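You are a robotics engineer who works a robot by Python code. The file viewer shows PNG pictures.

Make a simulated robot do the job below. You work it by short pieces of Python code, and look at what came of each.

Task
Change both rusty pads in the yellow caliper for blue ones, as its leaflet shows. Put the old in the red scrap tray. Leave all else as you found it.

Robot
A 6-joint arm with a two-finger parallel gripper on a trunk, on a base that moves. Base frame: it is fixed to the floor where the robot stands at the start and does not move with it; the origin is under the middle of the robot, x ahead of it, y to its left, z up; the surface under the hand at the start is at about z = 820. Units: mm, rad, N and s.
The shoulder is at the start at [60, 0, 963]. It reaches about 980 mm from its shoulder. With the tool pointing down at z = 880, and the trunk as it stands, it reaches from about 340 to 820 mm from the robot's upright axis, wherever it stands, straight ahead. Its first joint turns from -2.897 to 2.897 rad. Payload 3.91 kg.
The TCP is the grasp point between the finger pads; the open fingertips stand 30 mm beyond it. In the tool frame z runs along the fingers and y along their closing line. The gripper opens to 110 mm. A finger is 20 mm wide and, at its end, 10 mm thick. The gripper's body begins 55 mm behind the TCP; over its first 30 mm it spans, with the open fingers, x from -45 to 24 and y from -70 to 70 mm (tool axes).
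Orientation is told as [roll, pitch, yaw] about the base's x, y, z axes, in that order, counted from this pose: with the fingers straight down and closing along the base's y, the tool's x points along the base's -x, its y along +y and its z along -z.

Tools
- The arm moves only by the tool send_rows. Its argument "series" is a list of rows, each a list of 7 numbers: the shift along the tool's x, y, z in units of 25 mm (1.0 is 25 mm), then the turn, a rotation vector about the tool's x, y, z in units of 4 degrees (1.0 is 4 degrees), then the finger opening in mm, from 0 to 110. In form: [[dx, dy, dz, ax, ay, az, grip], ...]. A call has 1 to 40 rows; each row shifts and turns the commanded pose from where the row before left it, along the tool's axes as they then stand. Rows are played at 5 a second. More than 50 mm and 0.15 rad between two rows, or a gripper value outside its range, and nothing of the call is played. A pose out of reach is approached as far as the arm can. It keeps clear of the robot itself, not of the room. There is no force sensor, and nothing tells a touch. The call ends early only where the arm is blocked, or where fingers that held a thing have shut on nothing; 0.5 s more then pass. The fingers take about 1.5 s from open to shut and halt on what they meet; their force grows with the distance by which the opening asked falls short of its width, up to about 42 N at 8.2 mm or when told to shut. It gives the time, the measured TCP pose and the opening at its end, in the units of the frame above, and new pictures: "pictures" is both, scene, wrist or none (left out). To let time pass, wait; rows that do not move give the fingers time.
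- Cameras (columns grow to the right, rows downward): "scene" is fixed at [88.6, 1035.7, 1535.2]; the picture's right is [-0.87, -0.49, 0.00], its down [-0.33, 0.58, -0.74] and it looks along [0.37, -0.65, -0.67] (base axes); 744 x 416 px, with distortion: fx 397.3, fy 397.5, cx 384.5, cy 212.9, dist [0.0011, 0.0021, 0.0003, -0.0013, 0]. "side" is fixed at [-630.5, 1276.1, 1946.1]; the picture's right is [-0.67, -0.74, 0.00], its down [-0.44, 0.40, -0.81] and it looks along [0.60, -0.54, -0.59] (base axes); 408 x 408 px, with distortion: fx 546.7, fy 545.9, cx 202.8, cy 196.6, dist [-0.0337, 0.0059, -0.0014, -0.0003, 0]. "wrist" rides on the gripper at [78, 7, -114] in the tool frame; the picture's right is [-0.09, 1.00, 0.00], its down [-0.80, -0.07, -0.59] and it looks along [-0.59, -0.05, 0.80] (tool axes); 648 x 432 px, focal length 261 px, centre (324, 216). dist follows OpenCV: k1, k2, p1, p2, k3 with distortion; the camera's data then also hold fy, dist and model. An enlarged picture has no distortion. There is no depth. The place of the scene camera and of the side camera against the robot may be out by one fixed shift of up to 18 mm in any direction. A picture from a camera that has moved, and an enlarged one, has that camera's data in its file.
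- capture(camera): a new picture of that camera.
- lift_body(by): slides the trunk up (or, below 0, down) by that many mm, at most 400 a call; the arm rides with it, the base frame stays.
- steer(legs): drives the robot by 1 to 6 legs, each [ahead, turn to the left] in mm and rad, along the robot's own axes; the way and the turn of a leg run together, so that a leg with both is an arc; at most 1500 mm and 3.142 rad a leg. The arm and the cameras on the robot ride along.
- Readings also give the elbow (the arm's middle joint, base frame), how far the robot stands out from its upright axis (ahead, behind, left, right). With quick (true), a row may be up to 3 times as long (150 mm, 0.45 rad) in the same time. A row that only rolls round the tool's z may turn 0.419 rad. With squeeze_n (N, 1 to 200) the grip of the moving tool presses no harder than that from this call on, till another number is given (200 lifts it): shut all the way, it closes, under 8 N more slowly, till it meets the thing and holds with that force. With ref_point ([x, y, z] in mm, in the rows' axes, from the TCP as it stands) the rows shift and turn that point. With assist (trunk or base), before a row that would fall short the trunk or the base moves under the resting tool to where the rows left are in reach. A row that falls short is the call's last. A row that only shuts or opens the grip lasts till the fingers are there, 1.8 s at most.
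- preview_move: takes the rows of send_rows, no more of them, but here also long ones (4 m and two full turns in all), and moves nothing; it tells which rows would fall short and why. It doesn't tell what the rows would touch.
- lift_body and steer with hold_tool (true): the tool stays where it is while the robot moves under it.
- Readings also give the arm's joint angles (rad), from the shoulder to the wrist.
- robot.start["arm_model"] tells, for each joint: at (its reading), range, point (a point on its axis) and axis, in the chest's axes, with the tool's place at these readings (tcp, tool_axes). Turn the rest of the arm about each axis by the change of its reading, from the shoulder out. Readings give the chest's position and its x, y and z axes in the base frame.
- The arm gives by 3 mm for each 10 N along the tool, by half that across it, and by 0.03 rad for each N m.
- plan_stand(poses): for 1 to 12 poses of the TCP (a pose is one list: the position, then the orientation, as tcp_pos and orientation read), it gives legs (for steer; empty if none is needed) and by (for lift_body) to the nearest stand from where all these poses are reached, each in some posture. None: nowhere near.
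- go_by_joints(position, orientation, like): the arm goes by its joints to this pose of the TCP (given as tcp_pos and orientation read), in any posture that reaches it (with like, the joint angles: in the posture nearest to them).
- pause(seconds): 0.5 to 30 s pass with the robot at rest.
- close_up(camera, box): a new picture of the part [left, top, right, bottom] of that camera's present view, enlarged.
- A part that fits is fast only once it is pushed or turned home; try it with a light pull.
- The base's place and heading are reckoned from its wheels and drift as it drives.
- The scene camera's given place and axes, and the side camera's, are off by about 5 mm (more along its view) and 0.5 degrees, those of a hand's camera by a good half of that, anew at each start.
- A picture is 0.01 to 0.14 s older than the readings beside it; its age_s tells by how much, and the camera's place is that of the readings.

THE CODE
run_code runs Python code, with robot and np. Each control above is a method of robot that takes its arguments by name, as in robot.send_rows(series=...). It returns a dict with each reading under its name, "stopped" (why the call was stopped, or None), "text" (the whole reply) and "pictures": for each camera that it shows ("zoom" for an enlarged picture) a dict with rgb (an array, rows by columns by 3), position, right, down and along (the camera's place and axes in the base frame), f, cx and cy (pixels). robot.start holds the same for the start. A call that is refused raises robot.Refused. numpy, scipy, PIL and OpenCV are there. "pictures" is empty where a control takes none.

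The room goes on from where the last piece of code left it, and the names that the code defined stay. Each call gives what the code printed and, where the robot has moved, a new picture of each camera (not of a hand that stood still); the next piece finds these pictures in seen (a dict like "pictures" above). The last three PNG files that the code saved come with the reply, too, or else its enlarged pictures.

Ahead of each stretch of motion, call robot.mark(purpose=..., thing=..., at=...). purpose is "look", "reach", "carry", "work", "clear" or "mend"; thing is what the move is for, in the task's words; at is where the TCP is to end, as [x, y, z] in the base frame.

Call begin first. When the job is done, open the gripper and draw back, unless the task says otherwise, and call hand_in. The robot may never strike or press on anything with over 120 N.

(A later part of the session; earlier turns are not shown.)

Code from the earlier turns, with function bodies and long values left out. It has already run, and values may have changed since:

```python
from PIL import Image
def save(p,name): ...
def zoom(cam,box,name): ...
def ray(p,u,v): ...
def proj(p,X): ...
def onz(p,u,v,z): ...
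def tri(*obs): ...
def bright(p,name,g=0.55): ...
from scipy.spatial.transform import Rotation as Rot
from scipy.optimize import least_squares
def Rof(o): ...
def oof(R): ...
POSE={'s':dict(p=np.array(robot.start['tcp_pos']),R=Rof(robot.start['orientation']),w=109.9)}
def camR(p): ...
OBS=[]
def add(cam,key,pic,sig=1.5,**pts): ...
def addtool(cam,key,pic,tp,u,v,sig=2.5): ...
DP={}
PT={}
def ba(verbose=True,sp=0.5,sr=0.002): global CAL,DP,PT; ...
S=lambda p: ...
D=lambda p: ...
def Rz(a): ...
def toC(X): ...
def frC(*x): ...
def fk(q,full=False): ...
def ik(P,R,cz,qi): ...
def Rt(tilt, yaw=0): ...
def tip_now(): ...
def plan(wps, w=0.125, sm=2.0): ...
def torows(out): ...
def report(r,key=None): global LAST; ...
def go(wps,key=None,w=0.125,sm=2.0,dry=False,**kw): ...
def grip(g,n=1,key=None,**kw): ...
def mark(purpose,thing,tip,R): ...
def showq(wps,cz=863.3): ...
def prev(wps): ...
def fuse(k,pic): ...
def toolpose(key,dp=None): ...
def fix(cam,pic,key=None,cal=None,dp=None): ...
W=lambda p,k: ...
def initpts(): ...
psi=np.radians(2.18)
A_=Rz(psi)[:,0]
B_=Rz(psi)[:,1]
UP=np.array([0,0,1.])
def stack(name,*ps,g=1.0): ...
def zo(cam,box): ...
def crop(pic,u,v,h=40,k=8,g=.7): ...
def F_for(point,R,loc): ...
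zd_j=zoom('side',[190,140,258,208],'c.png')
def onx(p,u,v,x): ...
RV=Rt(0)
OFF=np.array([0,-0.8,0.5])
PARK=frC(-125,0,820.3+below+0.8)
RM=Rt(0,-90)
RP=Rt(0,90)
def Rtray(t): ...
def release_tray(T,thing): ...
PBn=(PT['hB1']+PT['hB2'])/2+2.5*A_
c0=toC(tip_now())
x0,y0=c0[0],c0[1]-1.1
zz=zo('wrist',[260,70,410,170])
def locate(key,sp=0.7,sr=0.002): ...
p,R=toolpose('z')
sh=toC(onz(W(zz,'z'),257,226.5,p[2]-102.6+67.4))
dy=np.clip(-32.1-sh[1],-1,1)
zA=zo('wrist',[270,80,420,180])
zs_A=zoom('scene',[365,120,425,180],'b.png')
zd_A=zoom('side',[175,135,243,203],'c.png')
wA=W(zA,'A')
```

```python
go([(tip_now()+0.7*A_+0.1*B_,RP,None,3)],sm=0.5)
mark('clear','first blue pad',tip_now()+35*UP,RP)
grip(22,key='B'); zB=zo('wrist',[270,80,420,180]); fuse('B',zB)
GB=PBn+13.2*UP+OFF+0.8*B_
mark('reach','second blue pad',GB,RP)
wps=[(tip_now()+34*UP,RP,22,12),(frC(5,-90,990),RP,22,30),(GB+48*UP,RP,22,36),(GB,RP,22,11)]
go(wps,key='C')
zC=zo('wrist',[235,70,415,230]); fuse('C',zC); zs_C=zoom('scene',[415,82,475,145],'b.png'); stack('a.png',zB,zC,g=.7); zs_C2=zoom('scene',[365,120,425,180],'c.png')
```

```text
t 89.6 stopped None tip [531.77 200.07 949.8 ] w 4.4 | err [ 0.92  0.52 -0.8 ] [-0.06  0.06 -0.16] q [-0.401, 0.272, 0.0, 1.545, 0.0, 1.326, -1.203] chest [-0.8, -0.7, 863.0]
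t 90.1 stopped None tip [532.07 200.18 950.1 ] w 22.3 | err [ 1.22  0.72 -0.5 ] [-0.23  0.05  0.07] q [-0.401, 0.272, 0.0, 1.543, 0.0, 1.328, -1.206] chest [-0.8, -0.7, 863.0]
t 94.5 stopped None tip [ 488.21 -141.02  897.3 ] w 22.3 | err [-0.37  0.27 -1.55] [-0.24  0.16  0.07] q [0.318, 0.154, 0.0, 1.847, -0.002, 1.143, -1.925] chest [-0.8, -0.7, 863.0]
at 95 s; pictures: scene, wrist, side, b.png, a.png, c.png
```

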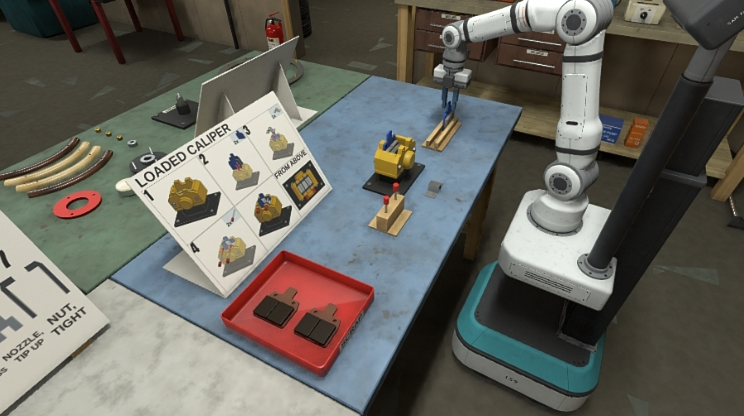

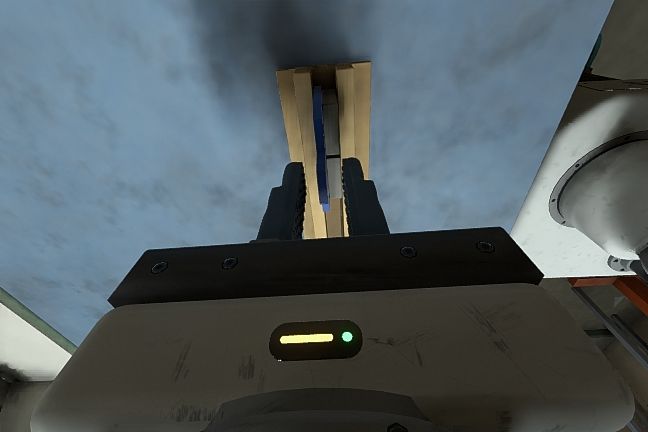

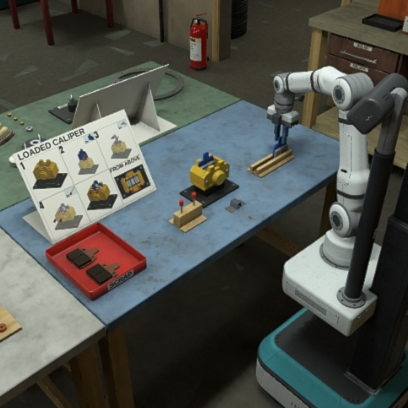

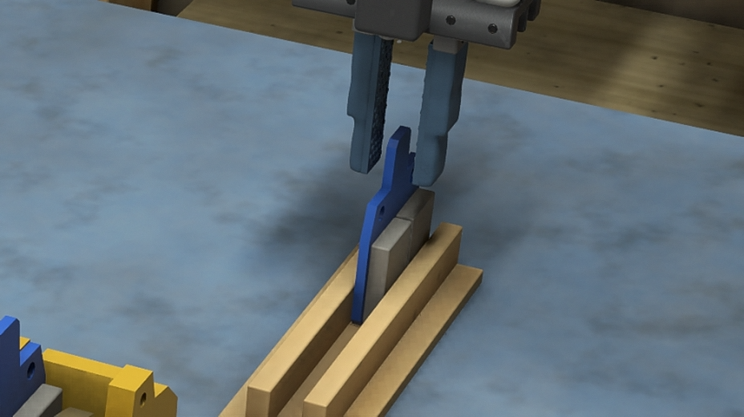

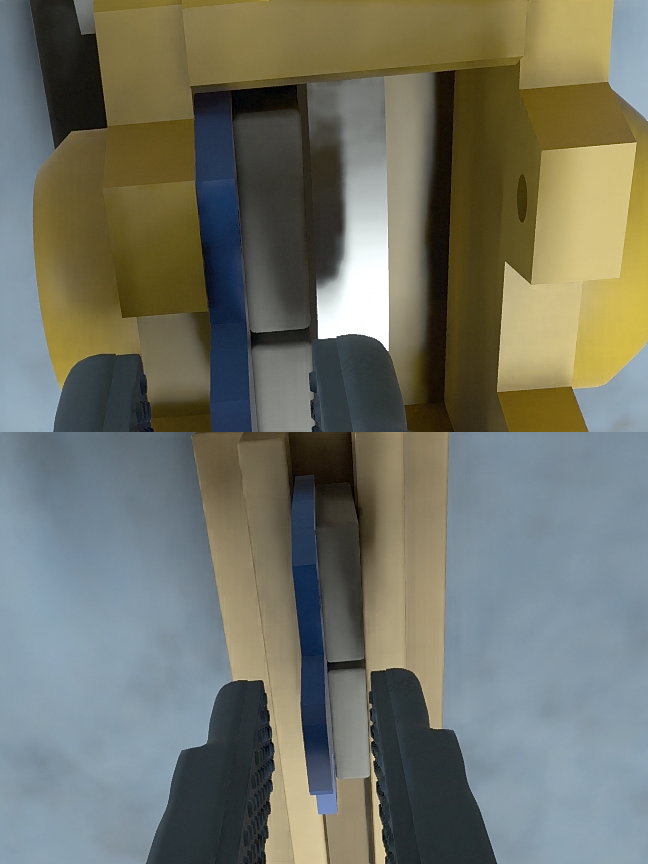

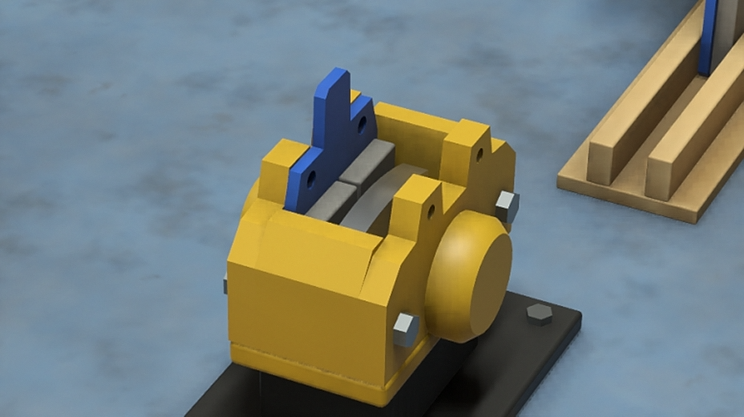

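```python
grip(0)
mark('carry','second blue pad',frC(-19.3,0,951),RM)
S2=frC(-19.3,-0.5,1024.5)
wps=[(GB+32*UP,RP,None,9),(GB+48*UP,RP,None,16),(frC(-28,-215,1000),Rt(0,0),None,32),(frC(-20,-85,1037),RM,None,32),(S2+13*UP,RM,None,24),(S2,RM,None,8)]
go(wps,dry=True,w=0.145); go(wps,key='D',w=0.145)
zD=zo('wrist',[260,70,410,170]); fuse('D',zD); bright(zD,'a.png',.7); zs_D=zoom('scene',[368,108,428,168],'b.png'); zd_D=zoom('side',[175,122,243,190],'c.png')
```

```text
t 95.3 stopped None tip [ 488.61 -141.36  897.  ] w 4.4 | err [ 0.03 -0.13 -1.85] [-0.12  0.17 -0.05] q [0.318, 0.155, 0.0, 1.847, -0.002, 1.141, -1.925] chest [-0.8, -0.7, 863.0]
34 every row is in reach
t 102.5 stopped None tip [ 491.33  198.96 1025.  ] w 4.4 | err [-0.46  0.1   0.5 ] [ 0.12 -0.05  0.39] q [-0.433, 0.162, 0.0, 1.489, 0.002, 1.487, 1.958] chest [-0.6, -0.6, 863.0]
at 102 s; pictures: scene, wrist, side, a.png, b.png, c.png
```

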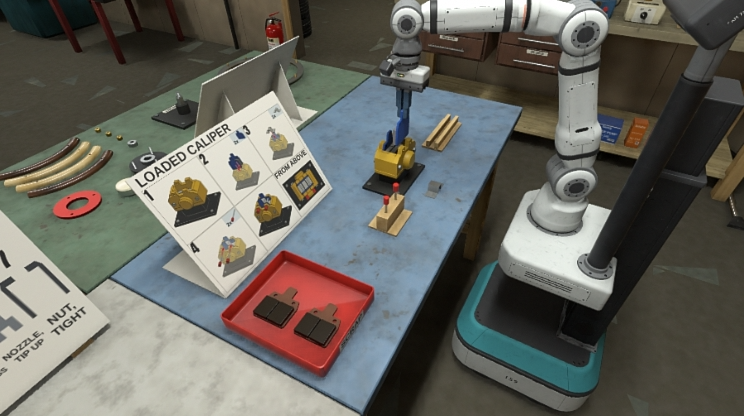

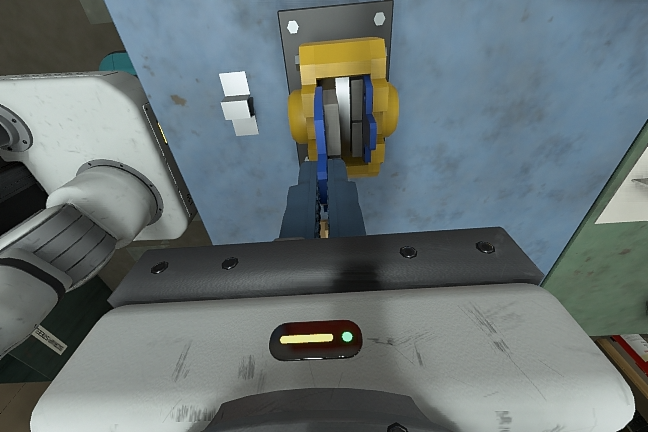

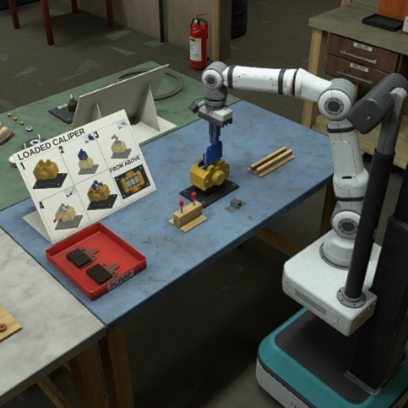

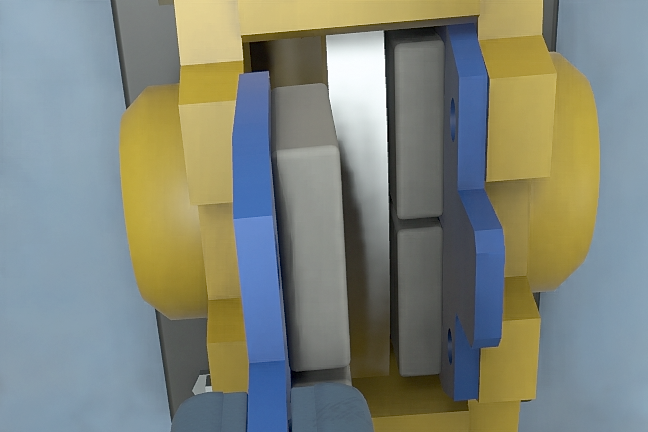

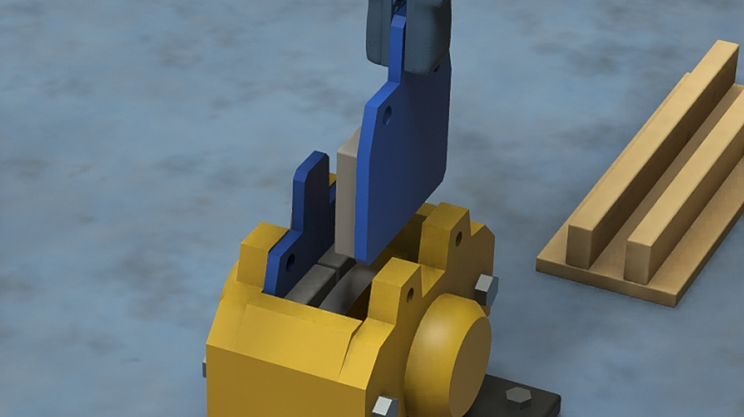

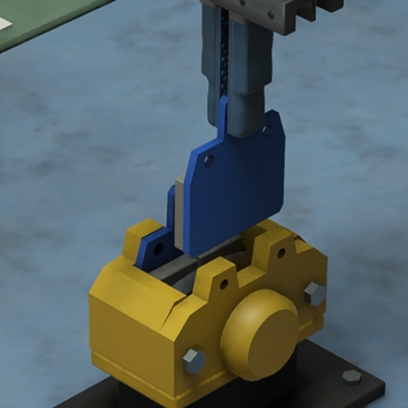

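```python
add('wrist','D',zD,f1b=(488,78),f1c=(556,73),f1d=(550,177),f1a=(486,182),e1b=(179,105),e1a=(190,206),e2b=(208,342),f2c=(541,318),f2d=(535,399),f2a=(479,403)); locate('D')
wD=W(zD,'D'); p,R=toolpose('D'); LB=101.9; zb_=p[2]-LB
for n,uv,h in [('back low',(239,73),3.5),('front low',(269,71.5),3.5),('lining low',(325,84),3),('lining top',(338.5,146),46),('lining top mid',(350,367),46),('sh back',(236,218.5),67.4),('sh front',(274,216),67.4),('neck',(268,363),67.4)]:
    print(n,toC(onz(wD,*uv,zb_+h)))
print('far pad',toC(onz(wD,459,80,945.4)),toC(onz(wD,454,401,945.4)),toC(onz(wD,476,254,970.4)),toC(onz(wD,473,348,970.4)))
```

```text
D F [ -19.45    0.48 1024.81] cmd [ -19.3   -0.5 1024.5] rot [ 0.18 -0.08  0.38] rms 0.39
back low [-22.56  38.13 956.41]
front low [-17.38  37.97 956.41]
lining low [ -7.84  35.16 955.91]
lining top [ -7.61  35.01 998.91]
lining top mid [ -7.23   1.34 998.91]
sh back [ -22.1    32.23 1020.31]
sh front [ -17.16   32.17 1020.31]
neck [ -19.56   12.12 1020.31]
far pad [ 16.84  31.96 945.4 ] [ 17.  -31.4 945.4] [ 16.93   8.38 970.4 ] [ 16.87  -9.08 970.4 ]
at 102 s; pictures: none, as the robot has not moved
```

```python
RM2=Rz(np.radians(-0.35))@RM; x1,y1=-19.3+0.55,-0.6
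go([(frC(x1+0.7,y1,1021),RM2,None,3),(frC(x1+0.7,y1,1013),RM2,None,5),(frC(x1-0.15,y1,998),RM2,None,7),(frC(x1-0.15,y1,982),RM2,None,5)],key='E',sm=1.5)
zE=zo('wrist',[260,70,410,170]); fuse('E',zE); bright(zE,'a.png',.8); zs_E=zoom('scene',[368,108,428,168],'b.png')
```

```text
t 104.6 stopped None tip [491.86 198.66 983.1 ] w 4.4 | err [-0.36 -0.11  1.1 ] [ 0.12 -0.11  0.22] q [-0.431, 0.168, 0.0, 1.595, 0.002, 1.375, 1.965] chest [-0.7, -0.6, 863.0]
at 105 s; pictures: scene, wrist, side, a.png, b.png
```

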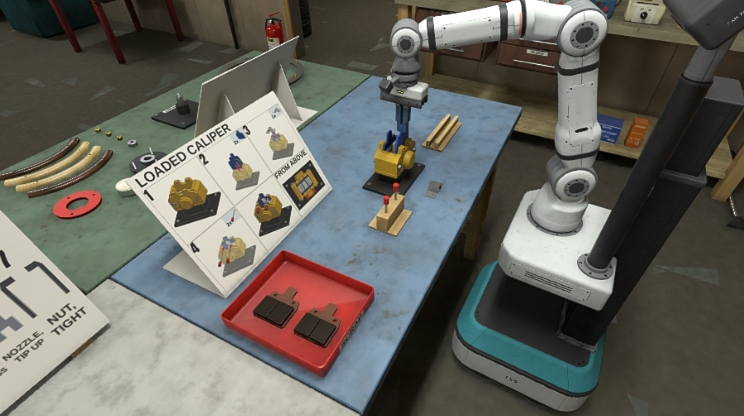

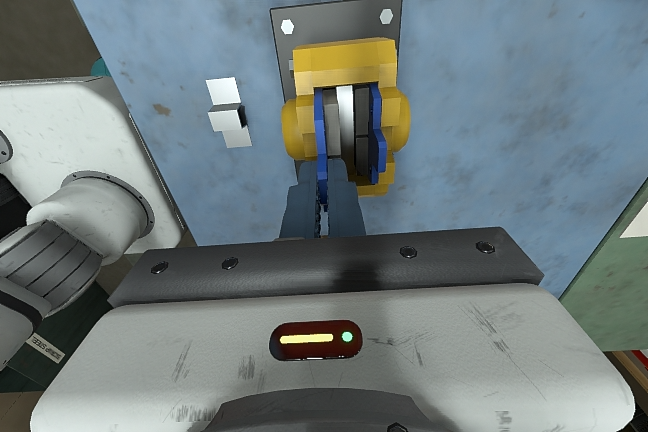

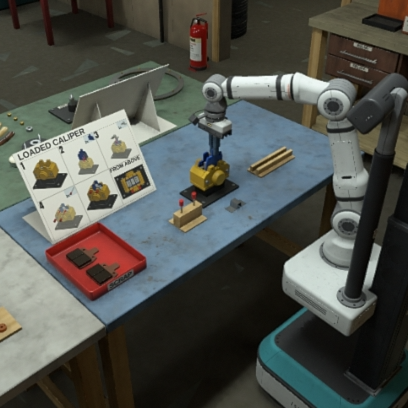

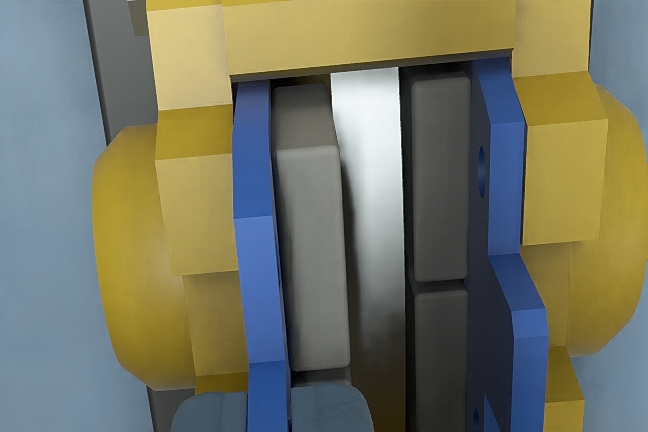

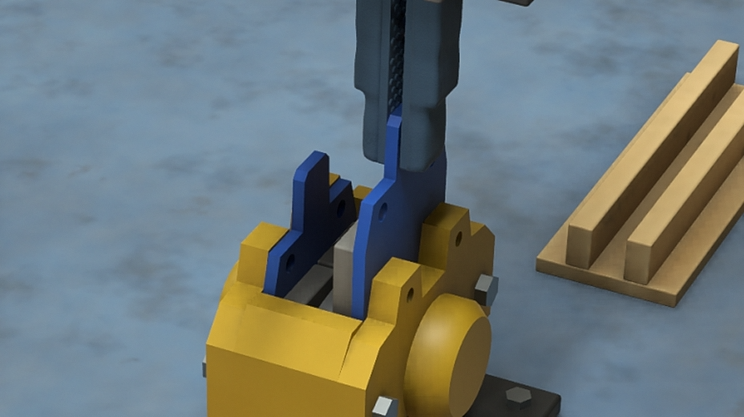

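```python
add('wrist','E',zE,f1b=(528,125),f1c=(608,119),f1d=(599,238),f1a=(523,245),e1b=(156,160),e1a=(171,276),e1c=(232,154),f2c=(584,400)); locate('E')
p,R=toolpose('E'); sh=toC(onz(W(zE,'E'),255,217,p[2]-LB+67.4)); print(sh)
dy=np.clip(32.05-sh[1],-1,1); dx=np.clip(-19.7-sh[0],-.8,.8)
go([(frC(x1-0.15+dx/2,y1+dy,957),RM2,None,8),(frC(x1-0.15+dx,y1+dy,949.7),RM2,None,3.5)],key='F',sm=1.5)
zF=zo('wrist',[270,80,420,180]); fuse('F',zF); bright(zF,'a.png',.8); zs_F=zoom('scene',[365,120,425,180],'b.png'); zd_F=zoom('side',[175,135,243,203],'c.png')
```

```text
E F [-18.92  -0.4  982.62] cmd [-18.9  -0.6 982. ] rot [ 0.12 -0.15  0.25] rms 0.57
[-18.83  31.36 978.12]
t 106.3 stopped None tip [490.76 200.46 951.3 ] w 4.4 | err [-0.64  1.03  1.6 ] [ 0.12 -0.11  0.16] q [-0.433, 0.178, 0.0, 1.67, 0.0, 1.29, 1.969] chest [-0.7, -0.6, 863.0]
at 106 s; pictures: scene, wrist, side, a.png, b.png, c.png
```

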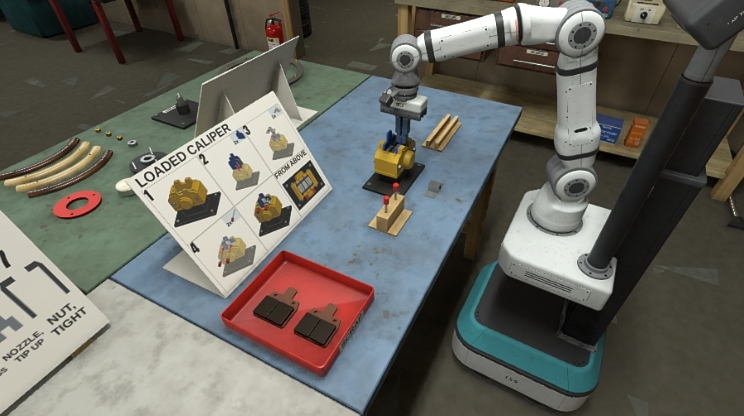

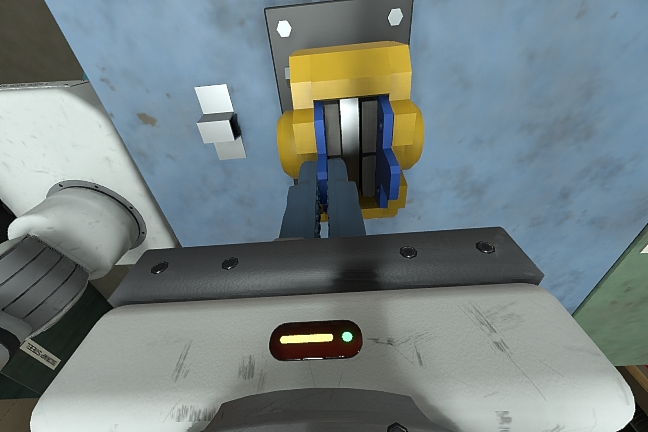

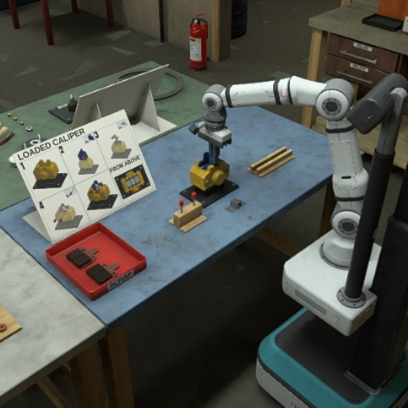

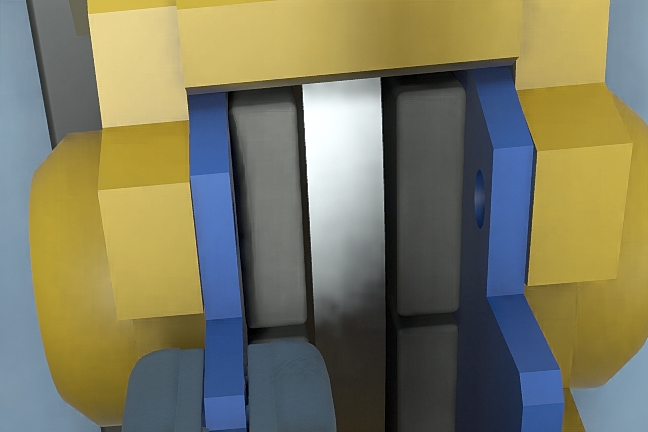

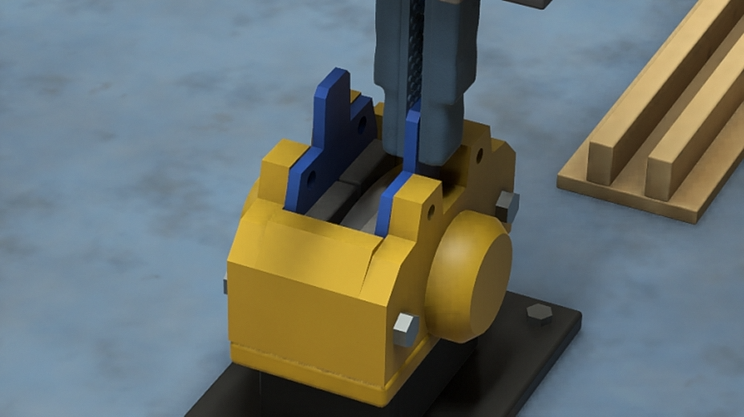

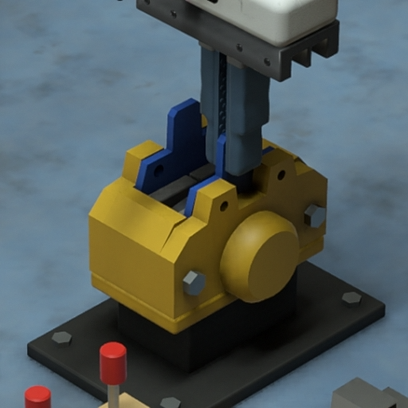

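```python
add('wrist','F',zF,f1b=(537,150),f1c=(632,143),f1d=(616,278),f1a=(528,285),e1b=(98,190),e1a=(117,319),e1c=(190,182),e1d=(203,312)); locate('F')
p,R=toolpose('F'); sh=toC(onz(W(zF,'F'),211,174,p[2]-LB+67.4)); print(sh)
d=np.clip(31.9-sh[1],-1,1)*B_+np.clip(945.4-sh[2],-1,0)*UP; print(d)
go([(tip_now()+d,None,None,3)],sm=0.5)
mark('clear','second blue pad',tip_now()+35*UP,RM)
grip(22,key='G'); zG=zo('wrist',[270,80,420,180]); fuse('G',zG); zG2=zo('wrist',[275,130,425,230]); stack('a.png',zG,zG2,g=.8)
zG3=zo('wrist',[160,78,290,165]); save(zG3,'b.png')
```

```text
F F [-19.63   0.66 949.86] cmd [-19.7    0.09 949.7 ] rot [ 0.08 -0.09  0.16] rms 0.35
[-19.6   32.4  945.36]
[ 0.02 -0.5   0.  ]
t 106.8 stopped None tip [490.96 198.22 950.7 ] w 4.4 | err [-0.45 -0.77  1.  ] [ 0.23 -0.11  0.22] q [-0.431, 0.176, 0.0, 1.674, 0.002, 1.288, 1.965] chest [-0.7, -0.7, 863.0]
t 107.5 stopped None tip [491.06 198.26 950.5 ] w 22.6 | err [-0.35 -0.67  0.8 ] [ 0.12 -0.11  0.22] q [-0.431, 0.178, 0.0, 1.674, 0.002, 1.288, 1.965] chest [-0.8, -0.7, 863.0]
at 108 s; pictures: scene, wrist, side, a.png, b.png
```

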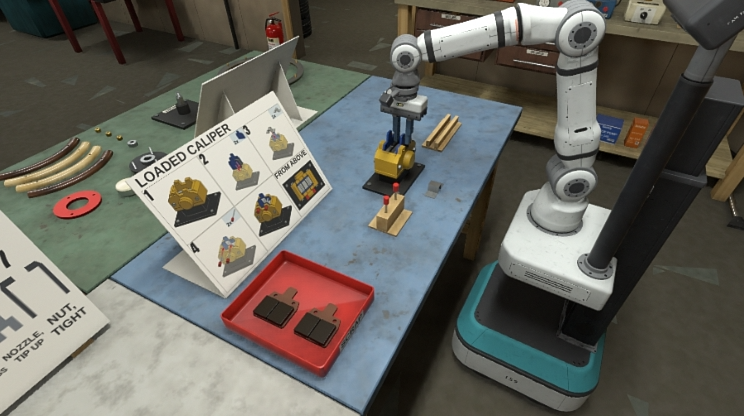

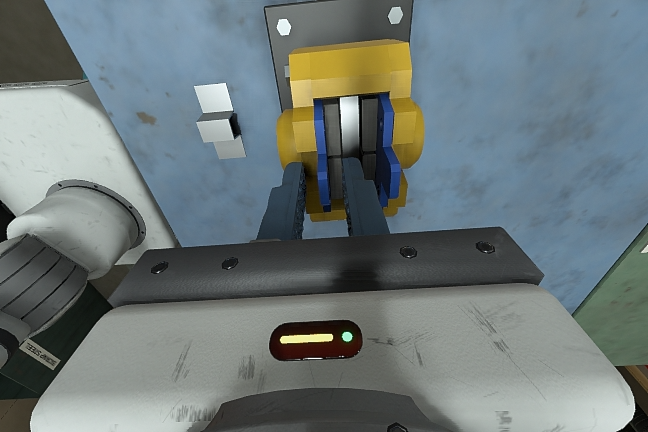

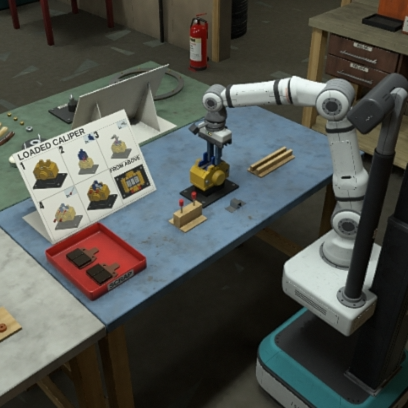

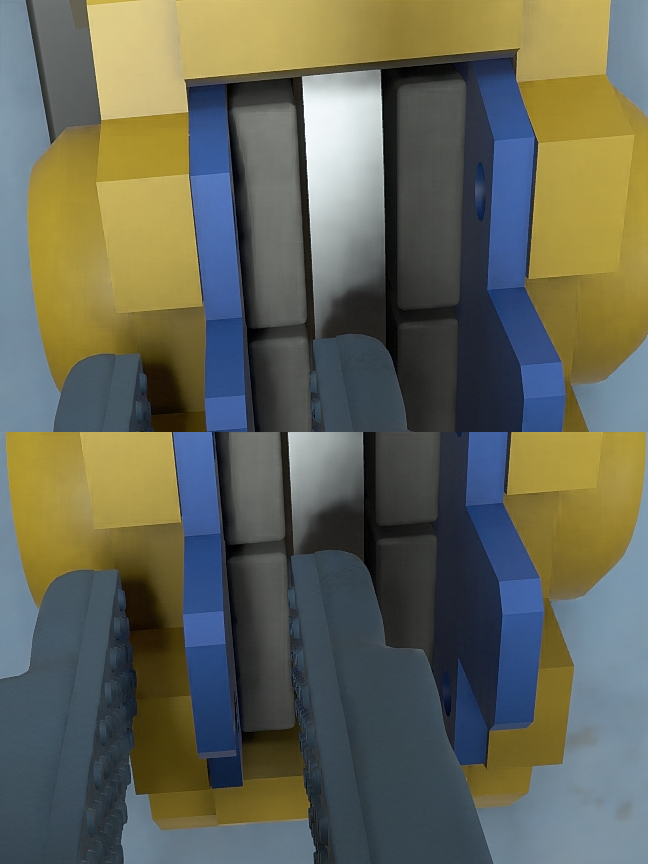

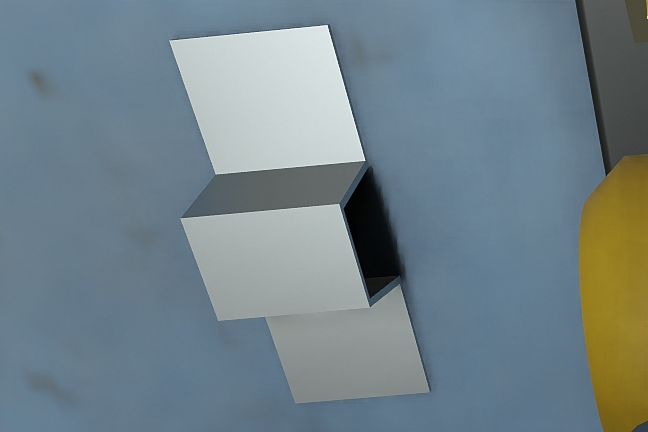

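```python
add('wrist','G',zG,f1b=(538,141),f1c=(634,134),f1d=(617,270),f1a=(529,278),e1b=(96,181),e1a=(115,312),e1c=(189,174),e1d=(202,305)); locate('G')
wG=W(zG2,'G'); print('tabs',[toC(onz(wG,u,v-432,970.4)) for u,v in [(222,643),(235,750),(502,615),(494,731)]])
print('near sh',toC(onz(W(zG,'G'),211,173.5,945.4)))
cl=[toC(onz(W(zG3,'G'),u,v,821.3)) for u,v in [(170,41),(328,25),(429,392),(296,403)]]; print(cl,np.mean(cl,0))
GK=PARK-1.8*UP
mark('reach','spring clip',GK,RV)
wps=[(tip_now()+34*UP,None,22,12),(frC(-90,0,985),Rt(0,-60),30,25),(GK+34*UP,RV,38,30),(GK,RV,38,10)]
go(wps,key='H',w=0.14)
zH=zo('wrist',[235,110,415,230]); fuse('H',zH); save(zH,'a.png')
```

```text
G F [-19.56  -0.63 949.29] cmd [-19.7   -0.41 949.7 ] rot [ 0.12 -0.11  0.22] rms 0.38
tabs [array([-17.51,   7.71, 970.4 ]), array([-17.07,  -8.3 , 970.4 ]), array([ 16.8 ,   8.54, 970.4 ]), array([ 16.89,  -8.32, 970.4 ])]
near sh [-19.53  31.35 945.4 ]
[array([-139.43,   36.97,  821.3 ]), array([-108.53,   37.07,  821.3 ]), array([-108.88,  -37.49,  821.3 ]), array([-139.37,  -37.46,  821.3 ])] [-124.05   -0.23  821.3 ]
t 111.9 stopped None tip [385.66 195.27 826.1 ] w 38.2 | err [-0.99  0.15  0.36] [-0.05 -0.12  0.11] q [-0.543, 0.07, 0.0, 2.166, -0.005, 0.904, 0.506] chest [-0.8, -0.6, 863.0]
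at 112 s; pictures: scene, wrist, side, a.png
```

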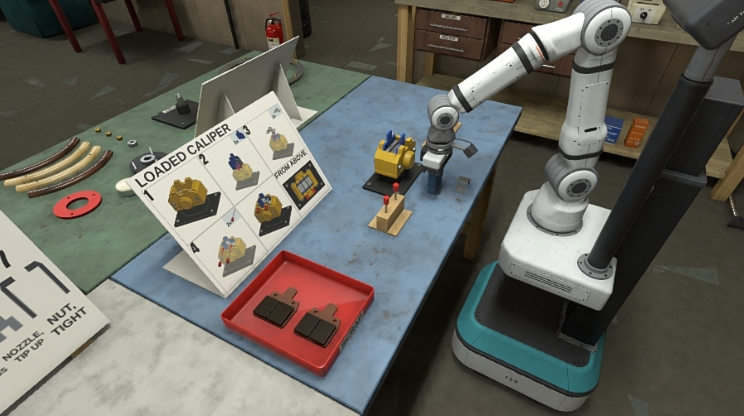

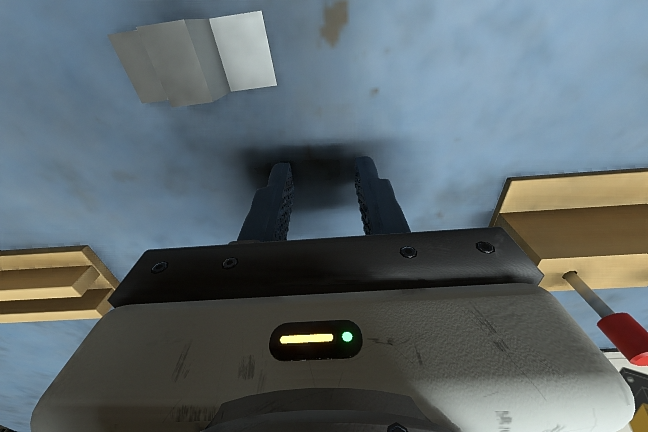

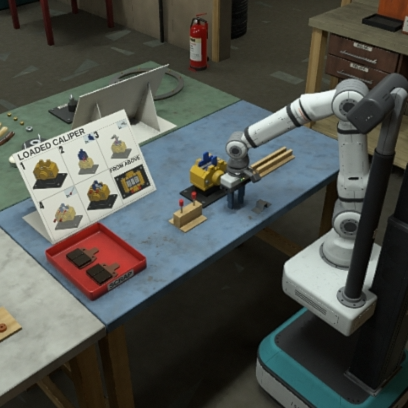

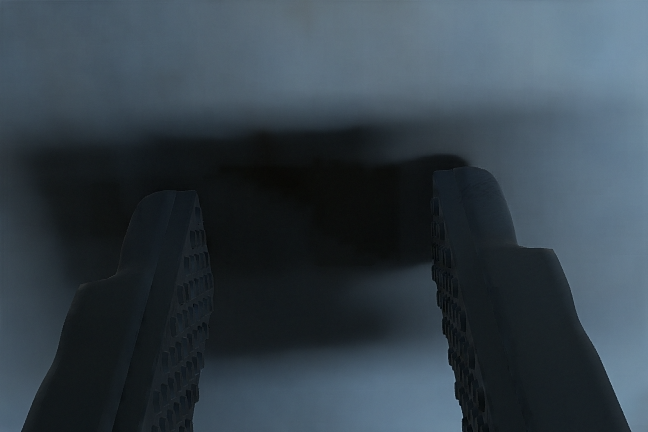

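```python
r=robot.capture(camera='wrist'); save(r['pictures']['wrist'],'a.png')
zH2=zo('wrist',[95,0,293,132]); zs_H=zo('scene',[425,155,495,210]); stack('b.png',zH2,zs_H)
zd_H=zoom('side',[220,170,288,238],'c.png'); print(r['text'])
```

```text
taken
at 112 s; pictures: a.png, b.png, c.png
```

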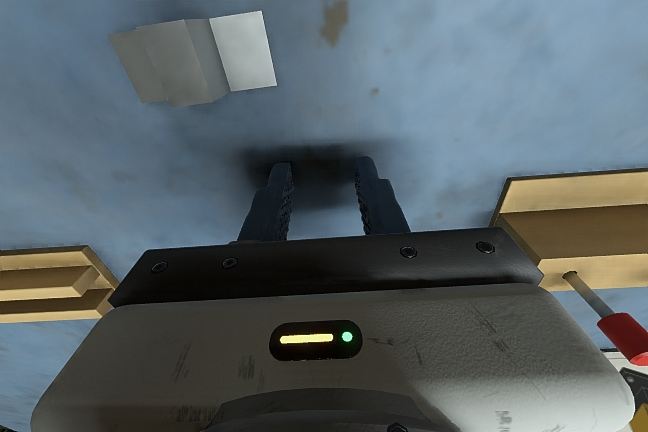

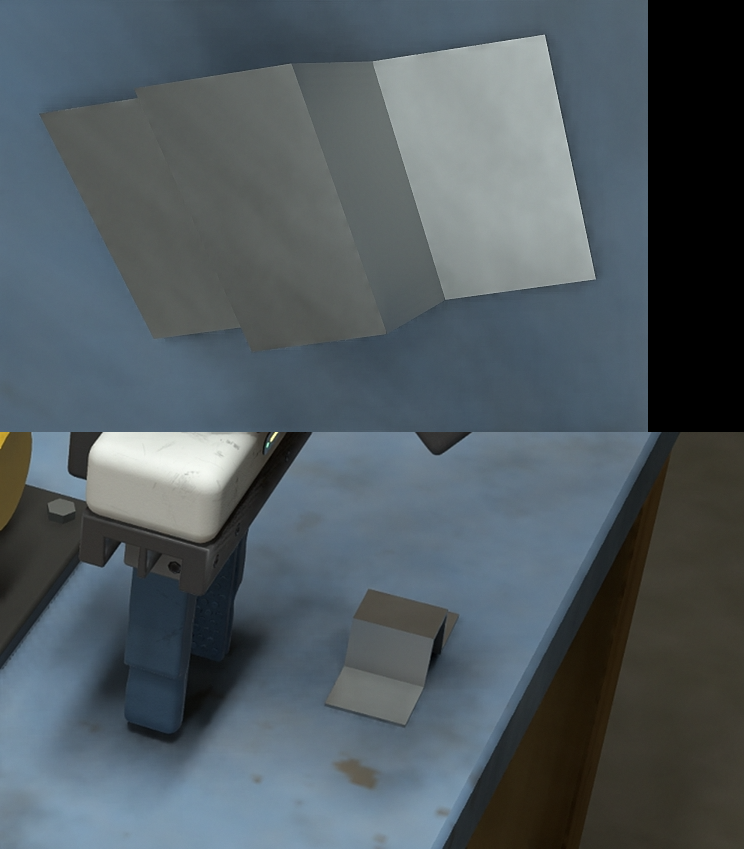

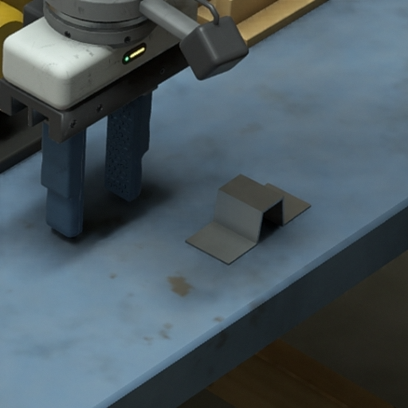

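```python
wH=W(zH2,'H')
pts=[tri((wH,595,279),(S(zs_H),324,705-432),(D(zd_H),185,240)),tri((wH,545,35),(S(zs_H),405,724-432),(D(zd_H),228,263)),tri((wH,39,114),(S(zs_H),460,614-432),(D(zd_H),311,205))]
print(pts)
cl=np.array([onz(wH,u,v,821.0) for u,v in [(595,279),(545,35),(39,114),(154,339)]]); print(cl)
cc=cl.mean(0); ey=(cl[0]+cl[1]-cl[2]-cl[3])/2; ex=(cl[0]+cl[3]-cl[1]-cl[2])/2
yw=np.degrees(np.arctan2(-ey[0],ey[1])); print(cc,np.linalg.norm(ey),np.linalg.norm(ex),yw,np.degrees(np.arctan2(ex[1],ex[0])))
top=np.array([onz(wH,u,v,843.3) for u,v in [(386,333),(292,64),(136,88),(252,352)]]); print(top.mean(0))
RK=Rt(0,yw-np.degrees(psi)); GK2=np.r_[cc[:2],826.2]+[0.2,-0.5,0]
wps=[(tip_now()+42*UP,RV,40,16),(GK2+46*UP,RK,42,25),(GK2,RK,42,9)]
go(wps,dry=True)
prev([(w[0],w[1]) for w in wps]+[(GK2+30*UP,RK),(frC(-120,-30,960),RV),(frC(-60,0,992),RV),(frC(0,0,992),RV)])
```

```text
[(array([335.45, 173.22, 819.32]), array([0.24, 0.52, 0.53])), (array([304.42, 171.12, 820.44]), array([0.17, 0.11, 0.07])), (array([310.1 ,  95.99, 819.76]), array([0.09, 0.05, 0.09]))]
[[334.94 173.42 821.  ]
 [304.29 171.13 821.  ]
 [310.08  96.72 821.  ]
 [340.8   99.21 821.  ]]
[322.53 135.12 821.  ] 74.53801267174214 30.780402054739188 4.483405783750601 4.451608009817317
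[322.38 135.93 843.3 ]
14 every row is in reach
every row is in reach
at 112 s; pictures: scene, wrist, side
```

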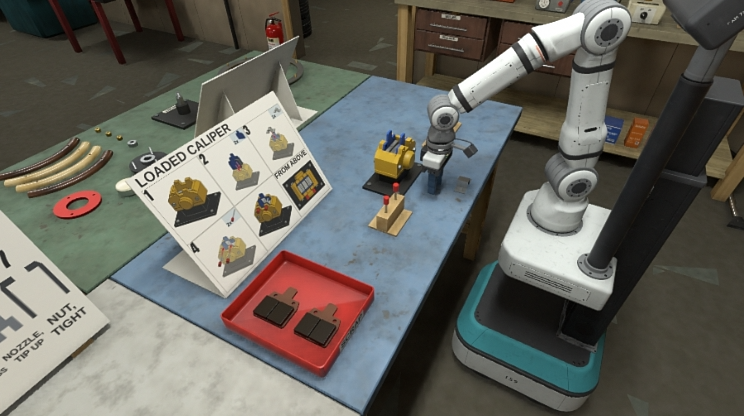

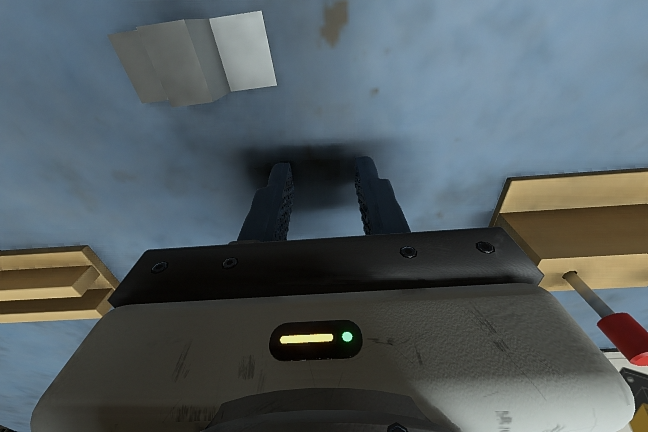

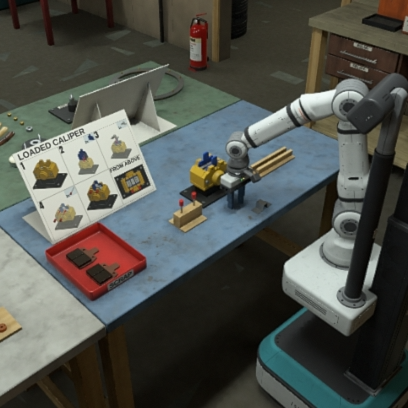

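```python
mark('mend','spring clip',GK2,RK)
go(wps,key='I')
zI=zo('wrist',[235,110,415,230]); fuse('I',zI); bright(zI,'a.png',.7); zs_I=zoom('scene',[425,155,495,210],'b.png')
```

```text
t 115.1 stopped None tip [321.77 135.24 826.  ] w 41.1 | err [-0.93  0.68 -0.2 ] [-0.12  0.05 -0.07] q [-0.473, -0.134, 0.0, 2.386, -0.003, 0.892, 0.4] chest [-0.9, -0.7, 863.0]
at 115 s; pictures: scene, wrist, side, a.png, b.png
```

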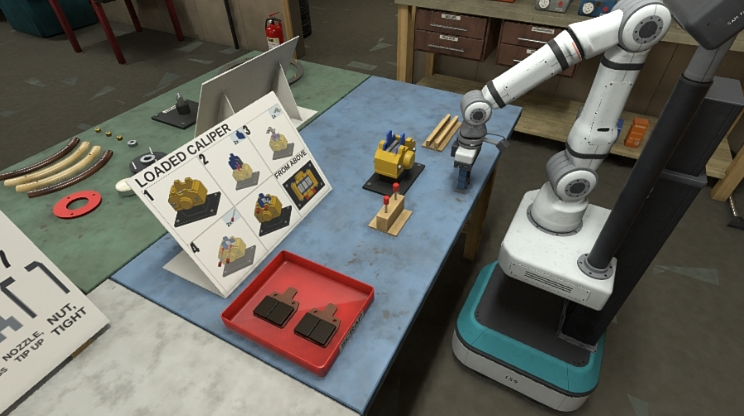

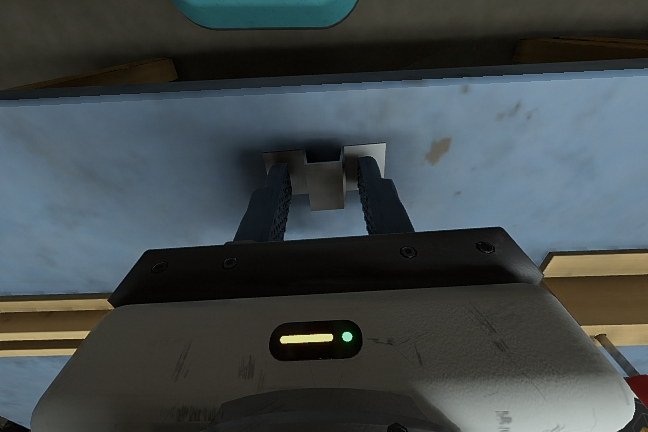

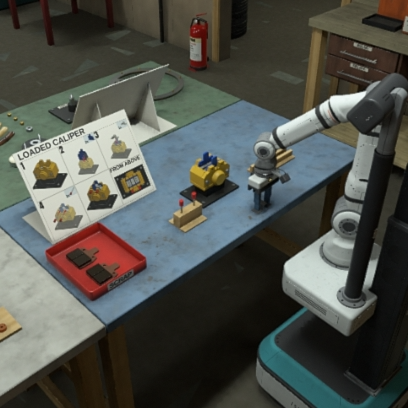

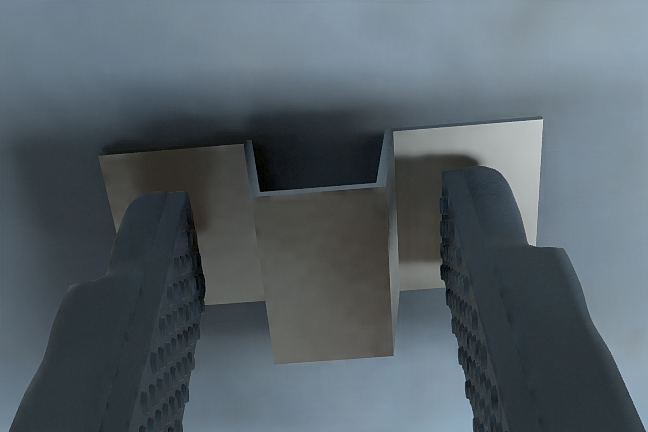

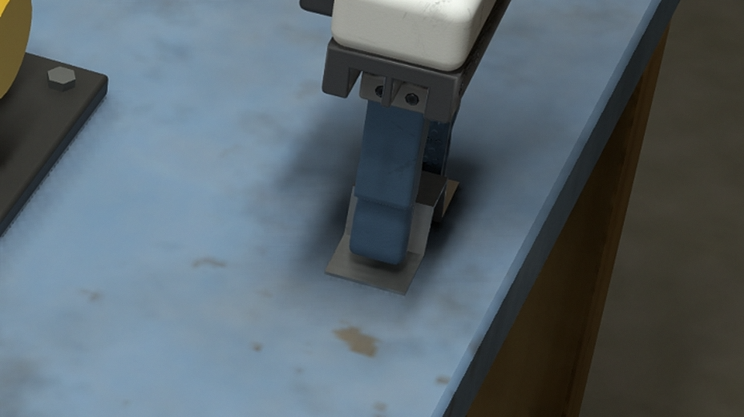

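```python
r=grip(0,squeeze_n=25); assert 20<r['width']<25
mark('carry','spring clip',frC(0,0,931),RV)
S3=frC(-0.4,-0.5,983)
wps=[(GK2+25*UP,RK,None,12),(frC(-115,-30,965),RV,None,32),(frC(-62,-5,995),RV,None,28),(S3+12*UP,RV,None,22),(S3,RV,None,7)]
go(wps,dry=True); go(wps,key='J')
zJ=zo('wrist',[235,85,415,215]); fuse('J',zJ); zJ2=zo('wrist',[255,85,390,175]); stack('a.png',zJ,zJ2,g=.8); zs_J=zoom('scene',[368,105,428,165],'b.png'); zd_J=zoom('side',[175,120,243,188],'c.png')
```

```text
t 116.2 stopped None tip [321.74 135.24 825.6 ] w 22.1 | err [-0.93  0.68 -0.6 ] [-0.12  0.11 -0.13] q [-0.475, -0.133, 0.0, 2.386, -0.003, 0.892, 0.401] chest [-0.9, -0.7, 863.0]
16 every row is in reach
t 119.6 stopped None tip [510.38 199.58 982.8 ] w 22.1 | err [-0.14  0.18 -0.2 ] [-0.24  0.22 -0.  ] q [-0.417, 0.213, 0.0, 1.536, -0.002, 1.398, 0.38] chest [-0.8, -0.7, 863.0]
at 120 s; pictures: scene, wrist, side, a.png, b.png, c.png
```

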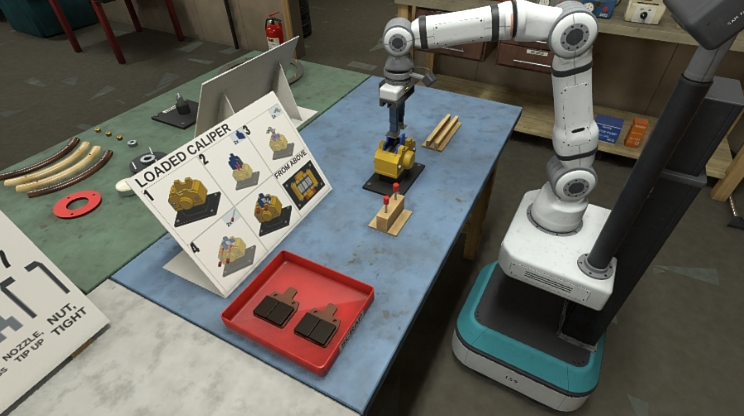

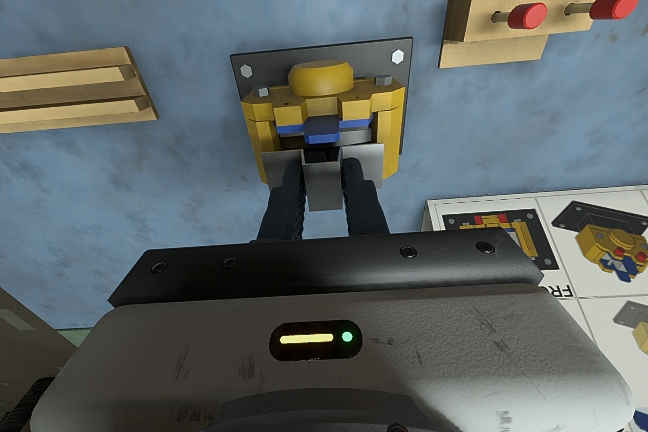

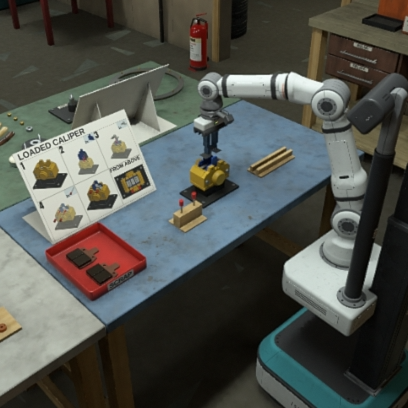

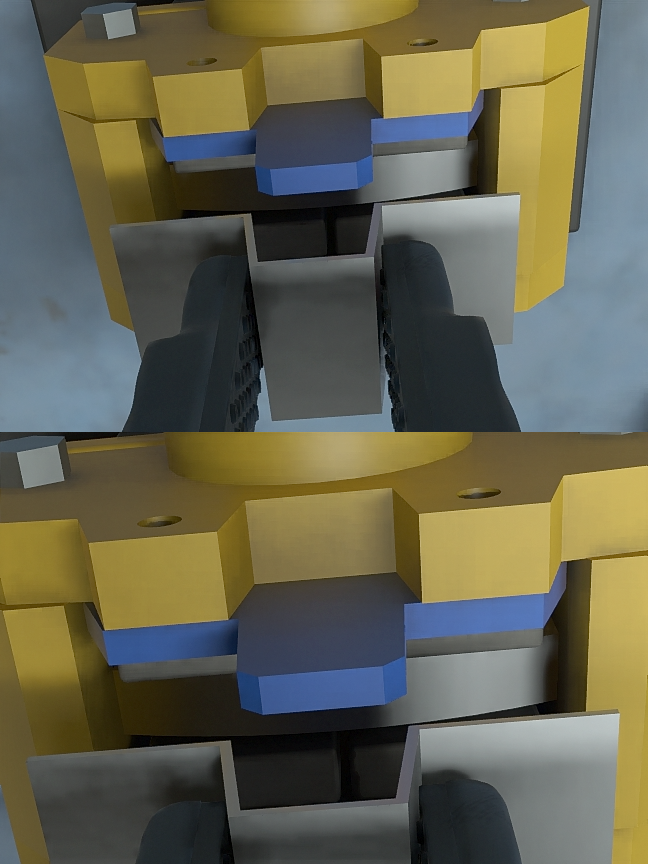

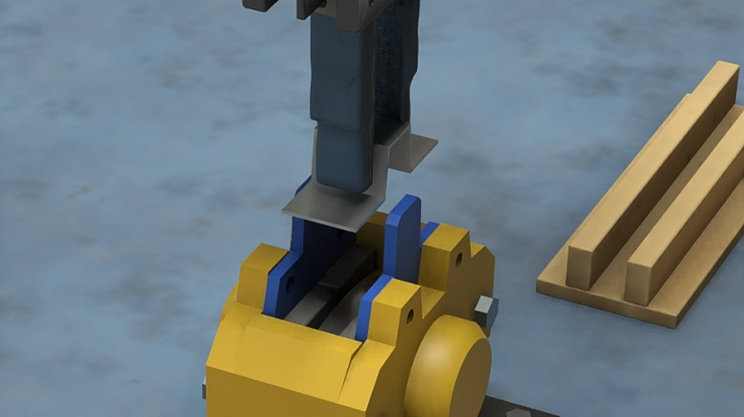

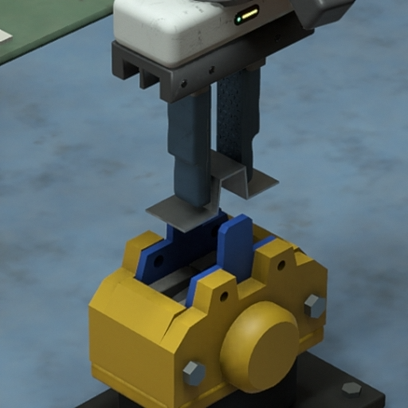

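```python
add('wrist','J',zJ2,eh2=(159.5,89),eh1=(479,61),e2a=(89,111),e2b=(218,99),e2c=(227,187),e2d=(104,198),e1a=(419,82),e1b=(552,70),e1c=(548,161),e1d=(422,171)); add('wrist','J',zJ,c2=(45,53),c1=(589,7)); locate('J')
p,R=toolpose('J'); wJ=W(zJ,'J')
cs=[tri((wJ,512,343),(S(zs_J),281,209.5),(D(zd_J),145,209)),tri((wJ,520,194.5),(S(zs_J),356,231),(D(zd_J),185,229.5)),tri((wJ,110,226),(S(zs_J),438,140),(D(zd_J),279,181))]
for X,r in cs: print(toC(X),R.T@(X-p),r)
zw_=np.mean([X[2] for X,r in cs]); q_=[toC(onz(wJ,u,v,zw_)) for u,v in [(512,343),(520,194.5),(110,226)]]; print(q_, (q_[0]+q_[2])/2)
print('top',[toC(onz(wJ,u,v,zw_+22)) for u,v in [(250,266),(374,257),(381,413),(272,420)]])
print('tab',toC(onz(W(zJ2,'J'),264,282,970.4)),toC(onz(W(zJ2,'J'),384,273,970.4)))
```

```text
J F [ -1.82  -1.05 983.33] cmd [ -0.4  -0.5 983. ] rot [-0.24  0.23  0.09] rms 0.51
[ 14.5   36.29 977.82] [-16.4   37.34  35.29] [0.31 0.21 0.18]
[-16.72  36.09 977.8 ] [14.82 37.18 35.45] [0.11 0.65 0.63]
[-16.79 -38.47 977.96] [ 15.   -37.37  35.57] [0.07 0.12 0.18]
[array([ 14.11,  36.22, 977.86]), array([-16.64,  36.15, 977.86]), array([-16.74, -38.42, 977.86])] [ -1.32  -1.1  977.86]
top [array([-16.97, -11.06, 999.86]), array([-16.92,   8.93, 999.86]), array([ 13.61,   8.81, 999.86]), array([ 13.56, -11.02, 999.86])]
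tab [-17.28  -8.42 970.4 ] [-17.21   7.23 970.4 ]
at 120 s; pictures: none, as the robot has not moved
```

```python
x3,y3=-0.4+1.15,-0.5+1.0
go([(frC(x3,y3,980.5),RV,None,3),(frC(x3,y3,970),RV,None,5),(frC(x3,y3,938),RV,None,8),(frC(x3,y3,931.7),RV,None,3.5)],key='K',sm=1.5)
zK=zo('wrist',[235,110,415,230]); fuse('K',zK); bright(zK,'a.png',.7); zs_K=zoom('scene',[368,115,428,175],'b.png')
```

```text
t 122.2 stopped None tip [510.78 200.88 932.2 ] w 22.1 | err [-0.86  0.44  0.5 ] [-0.24  0.22 -0.  ] q [-0.419, 0.234, 0.0, 1.646, -0.002, 1.265, 0.382] chest [-0.7, -0.7, 863.0]
at 122 s; pictures: scene, wrist, side, a.png, b.png
```

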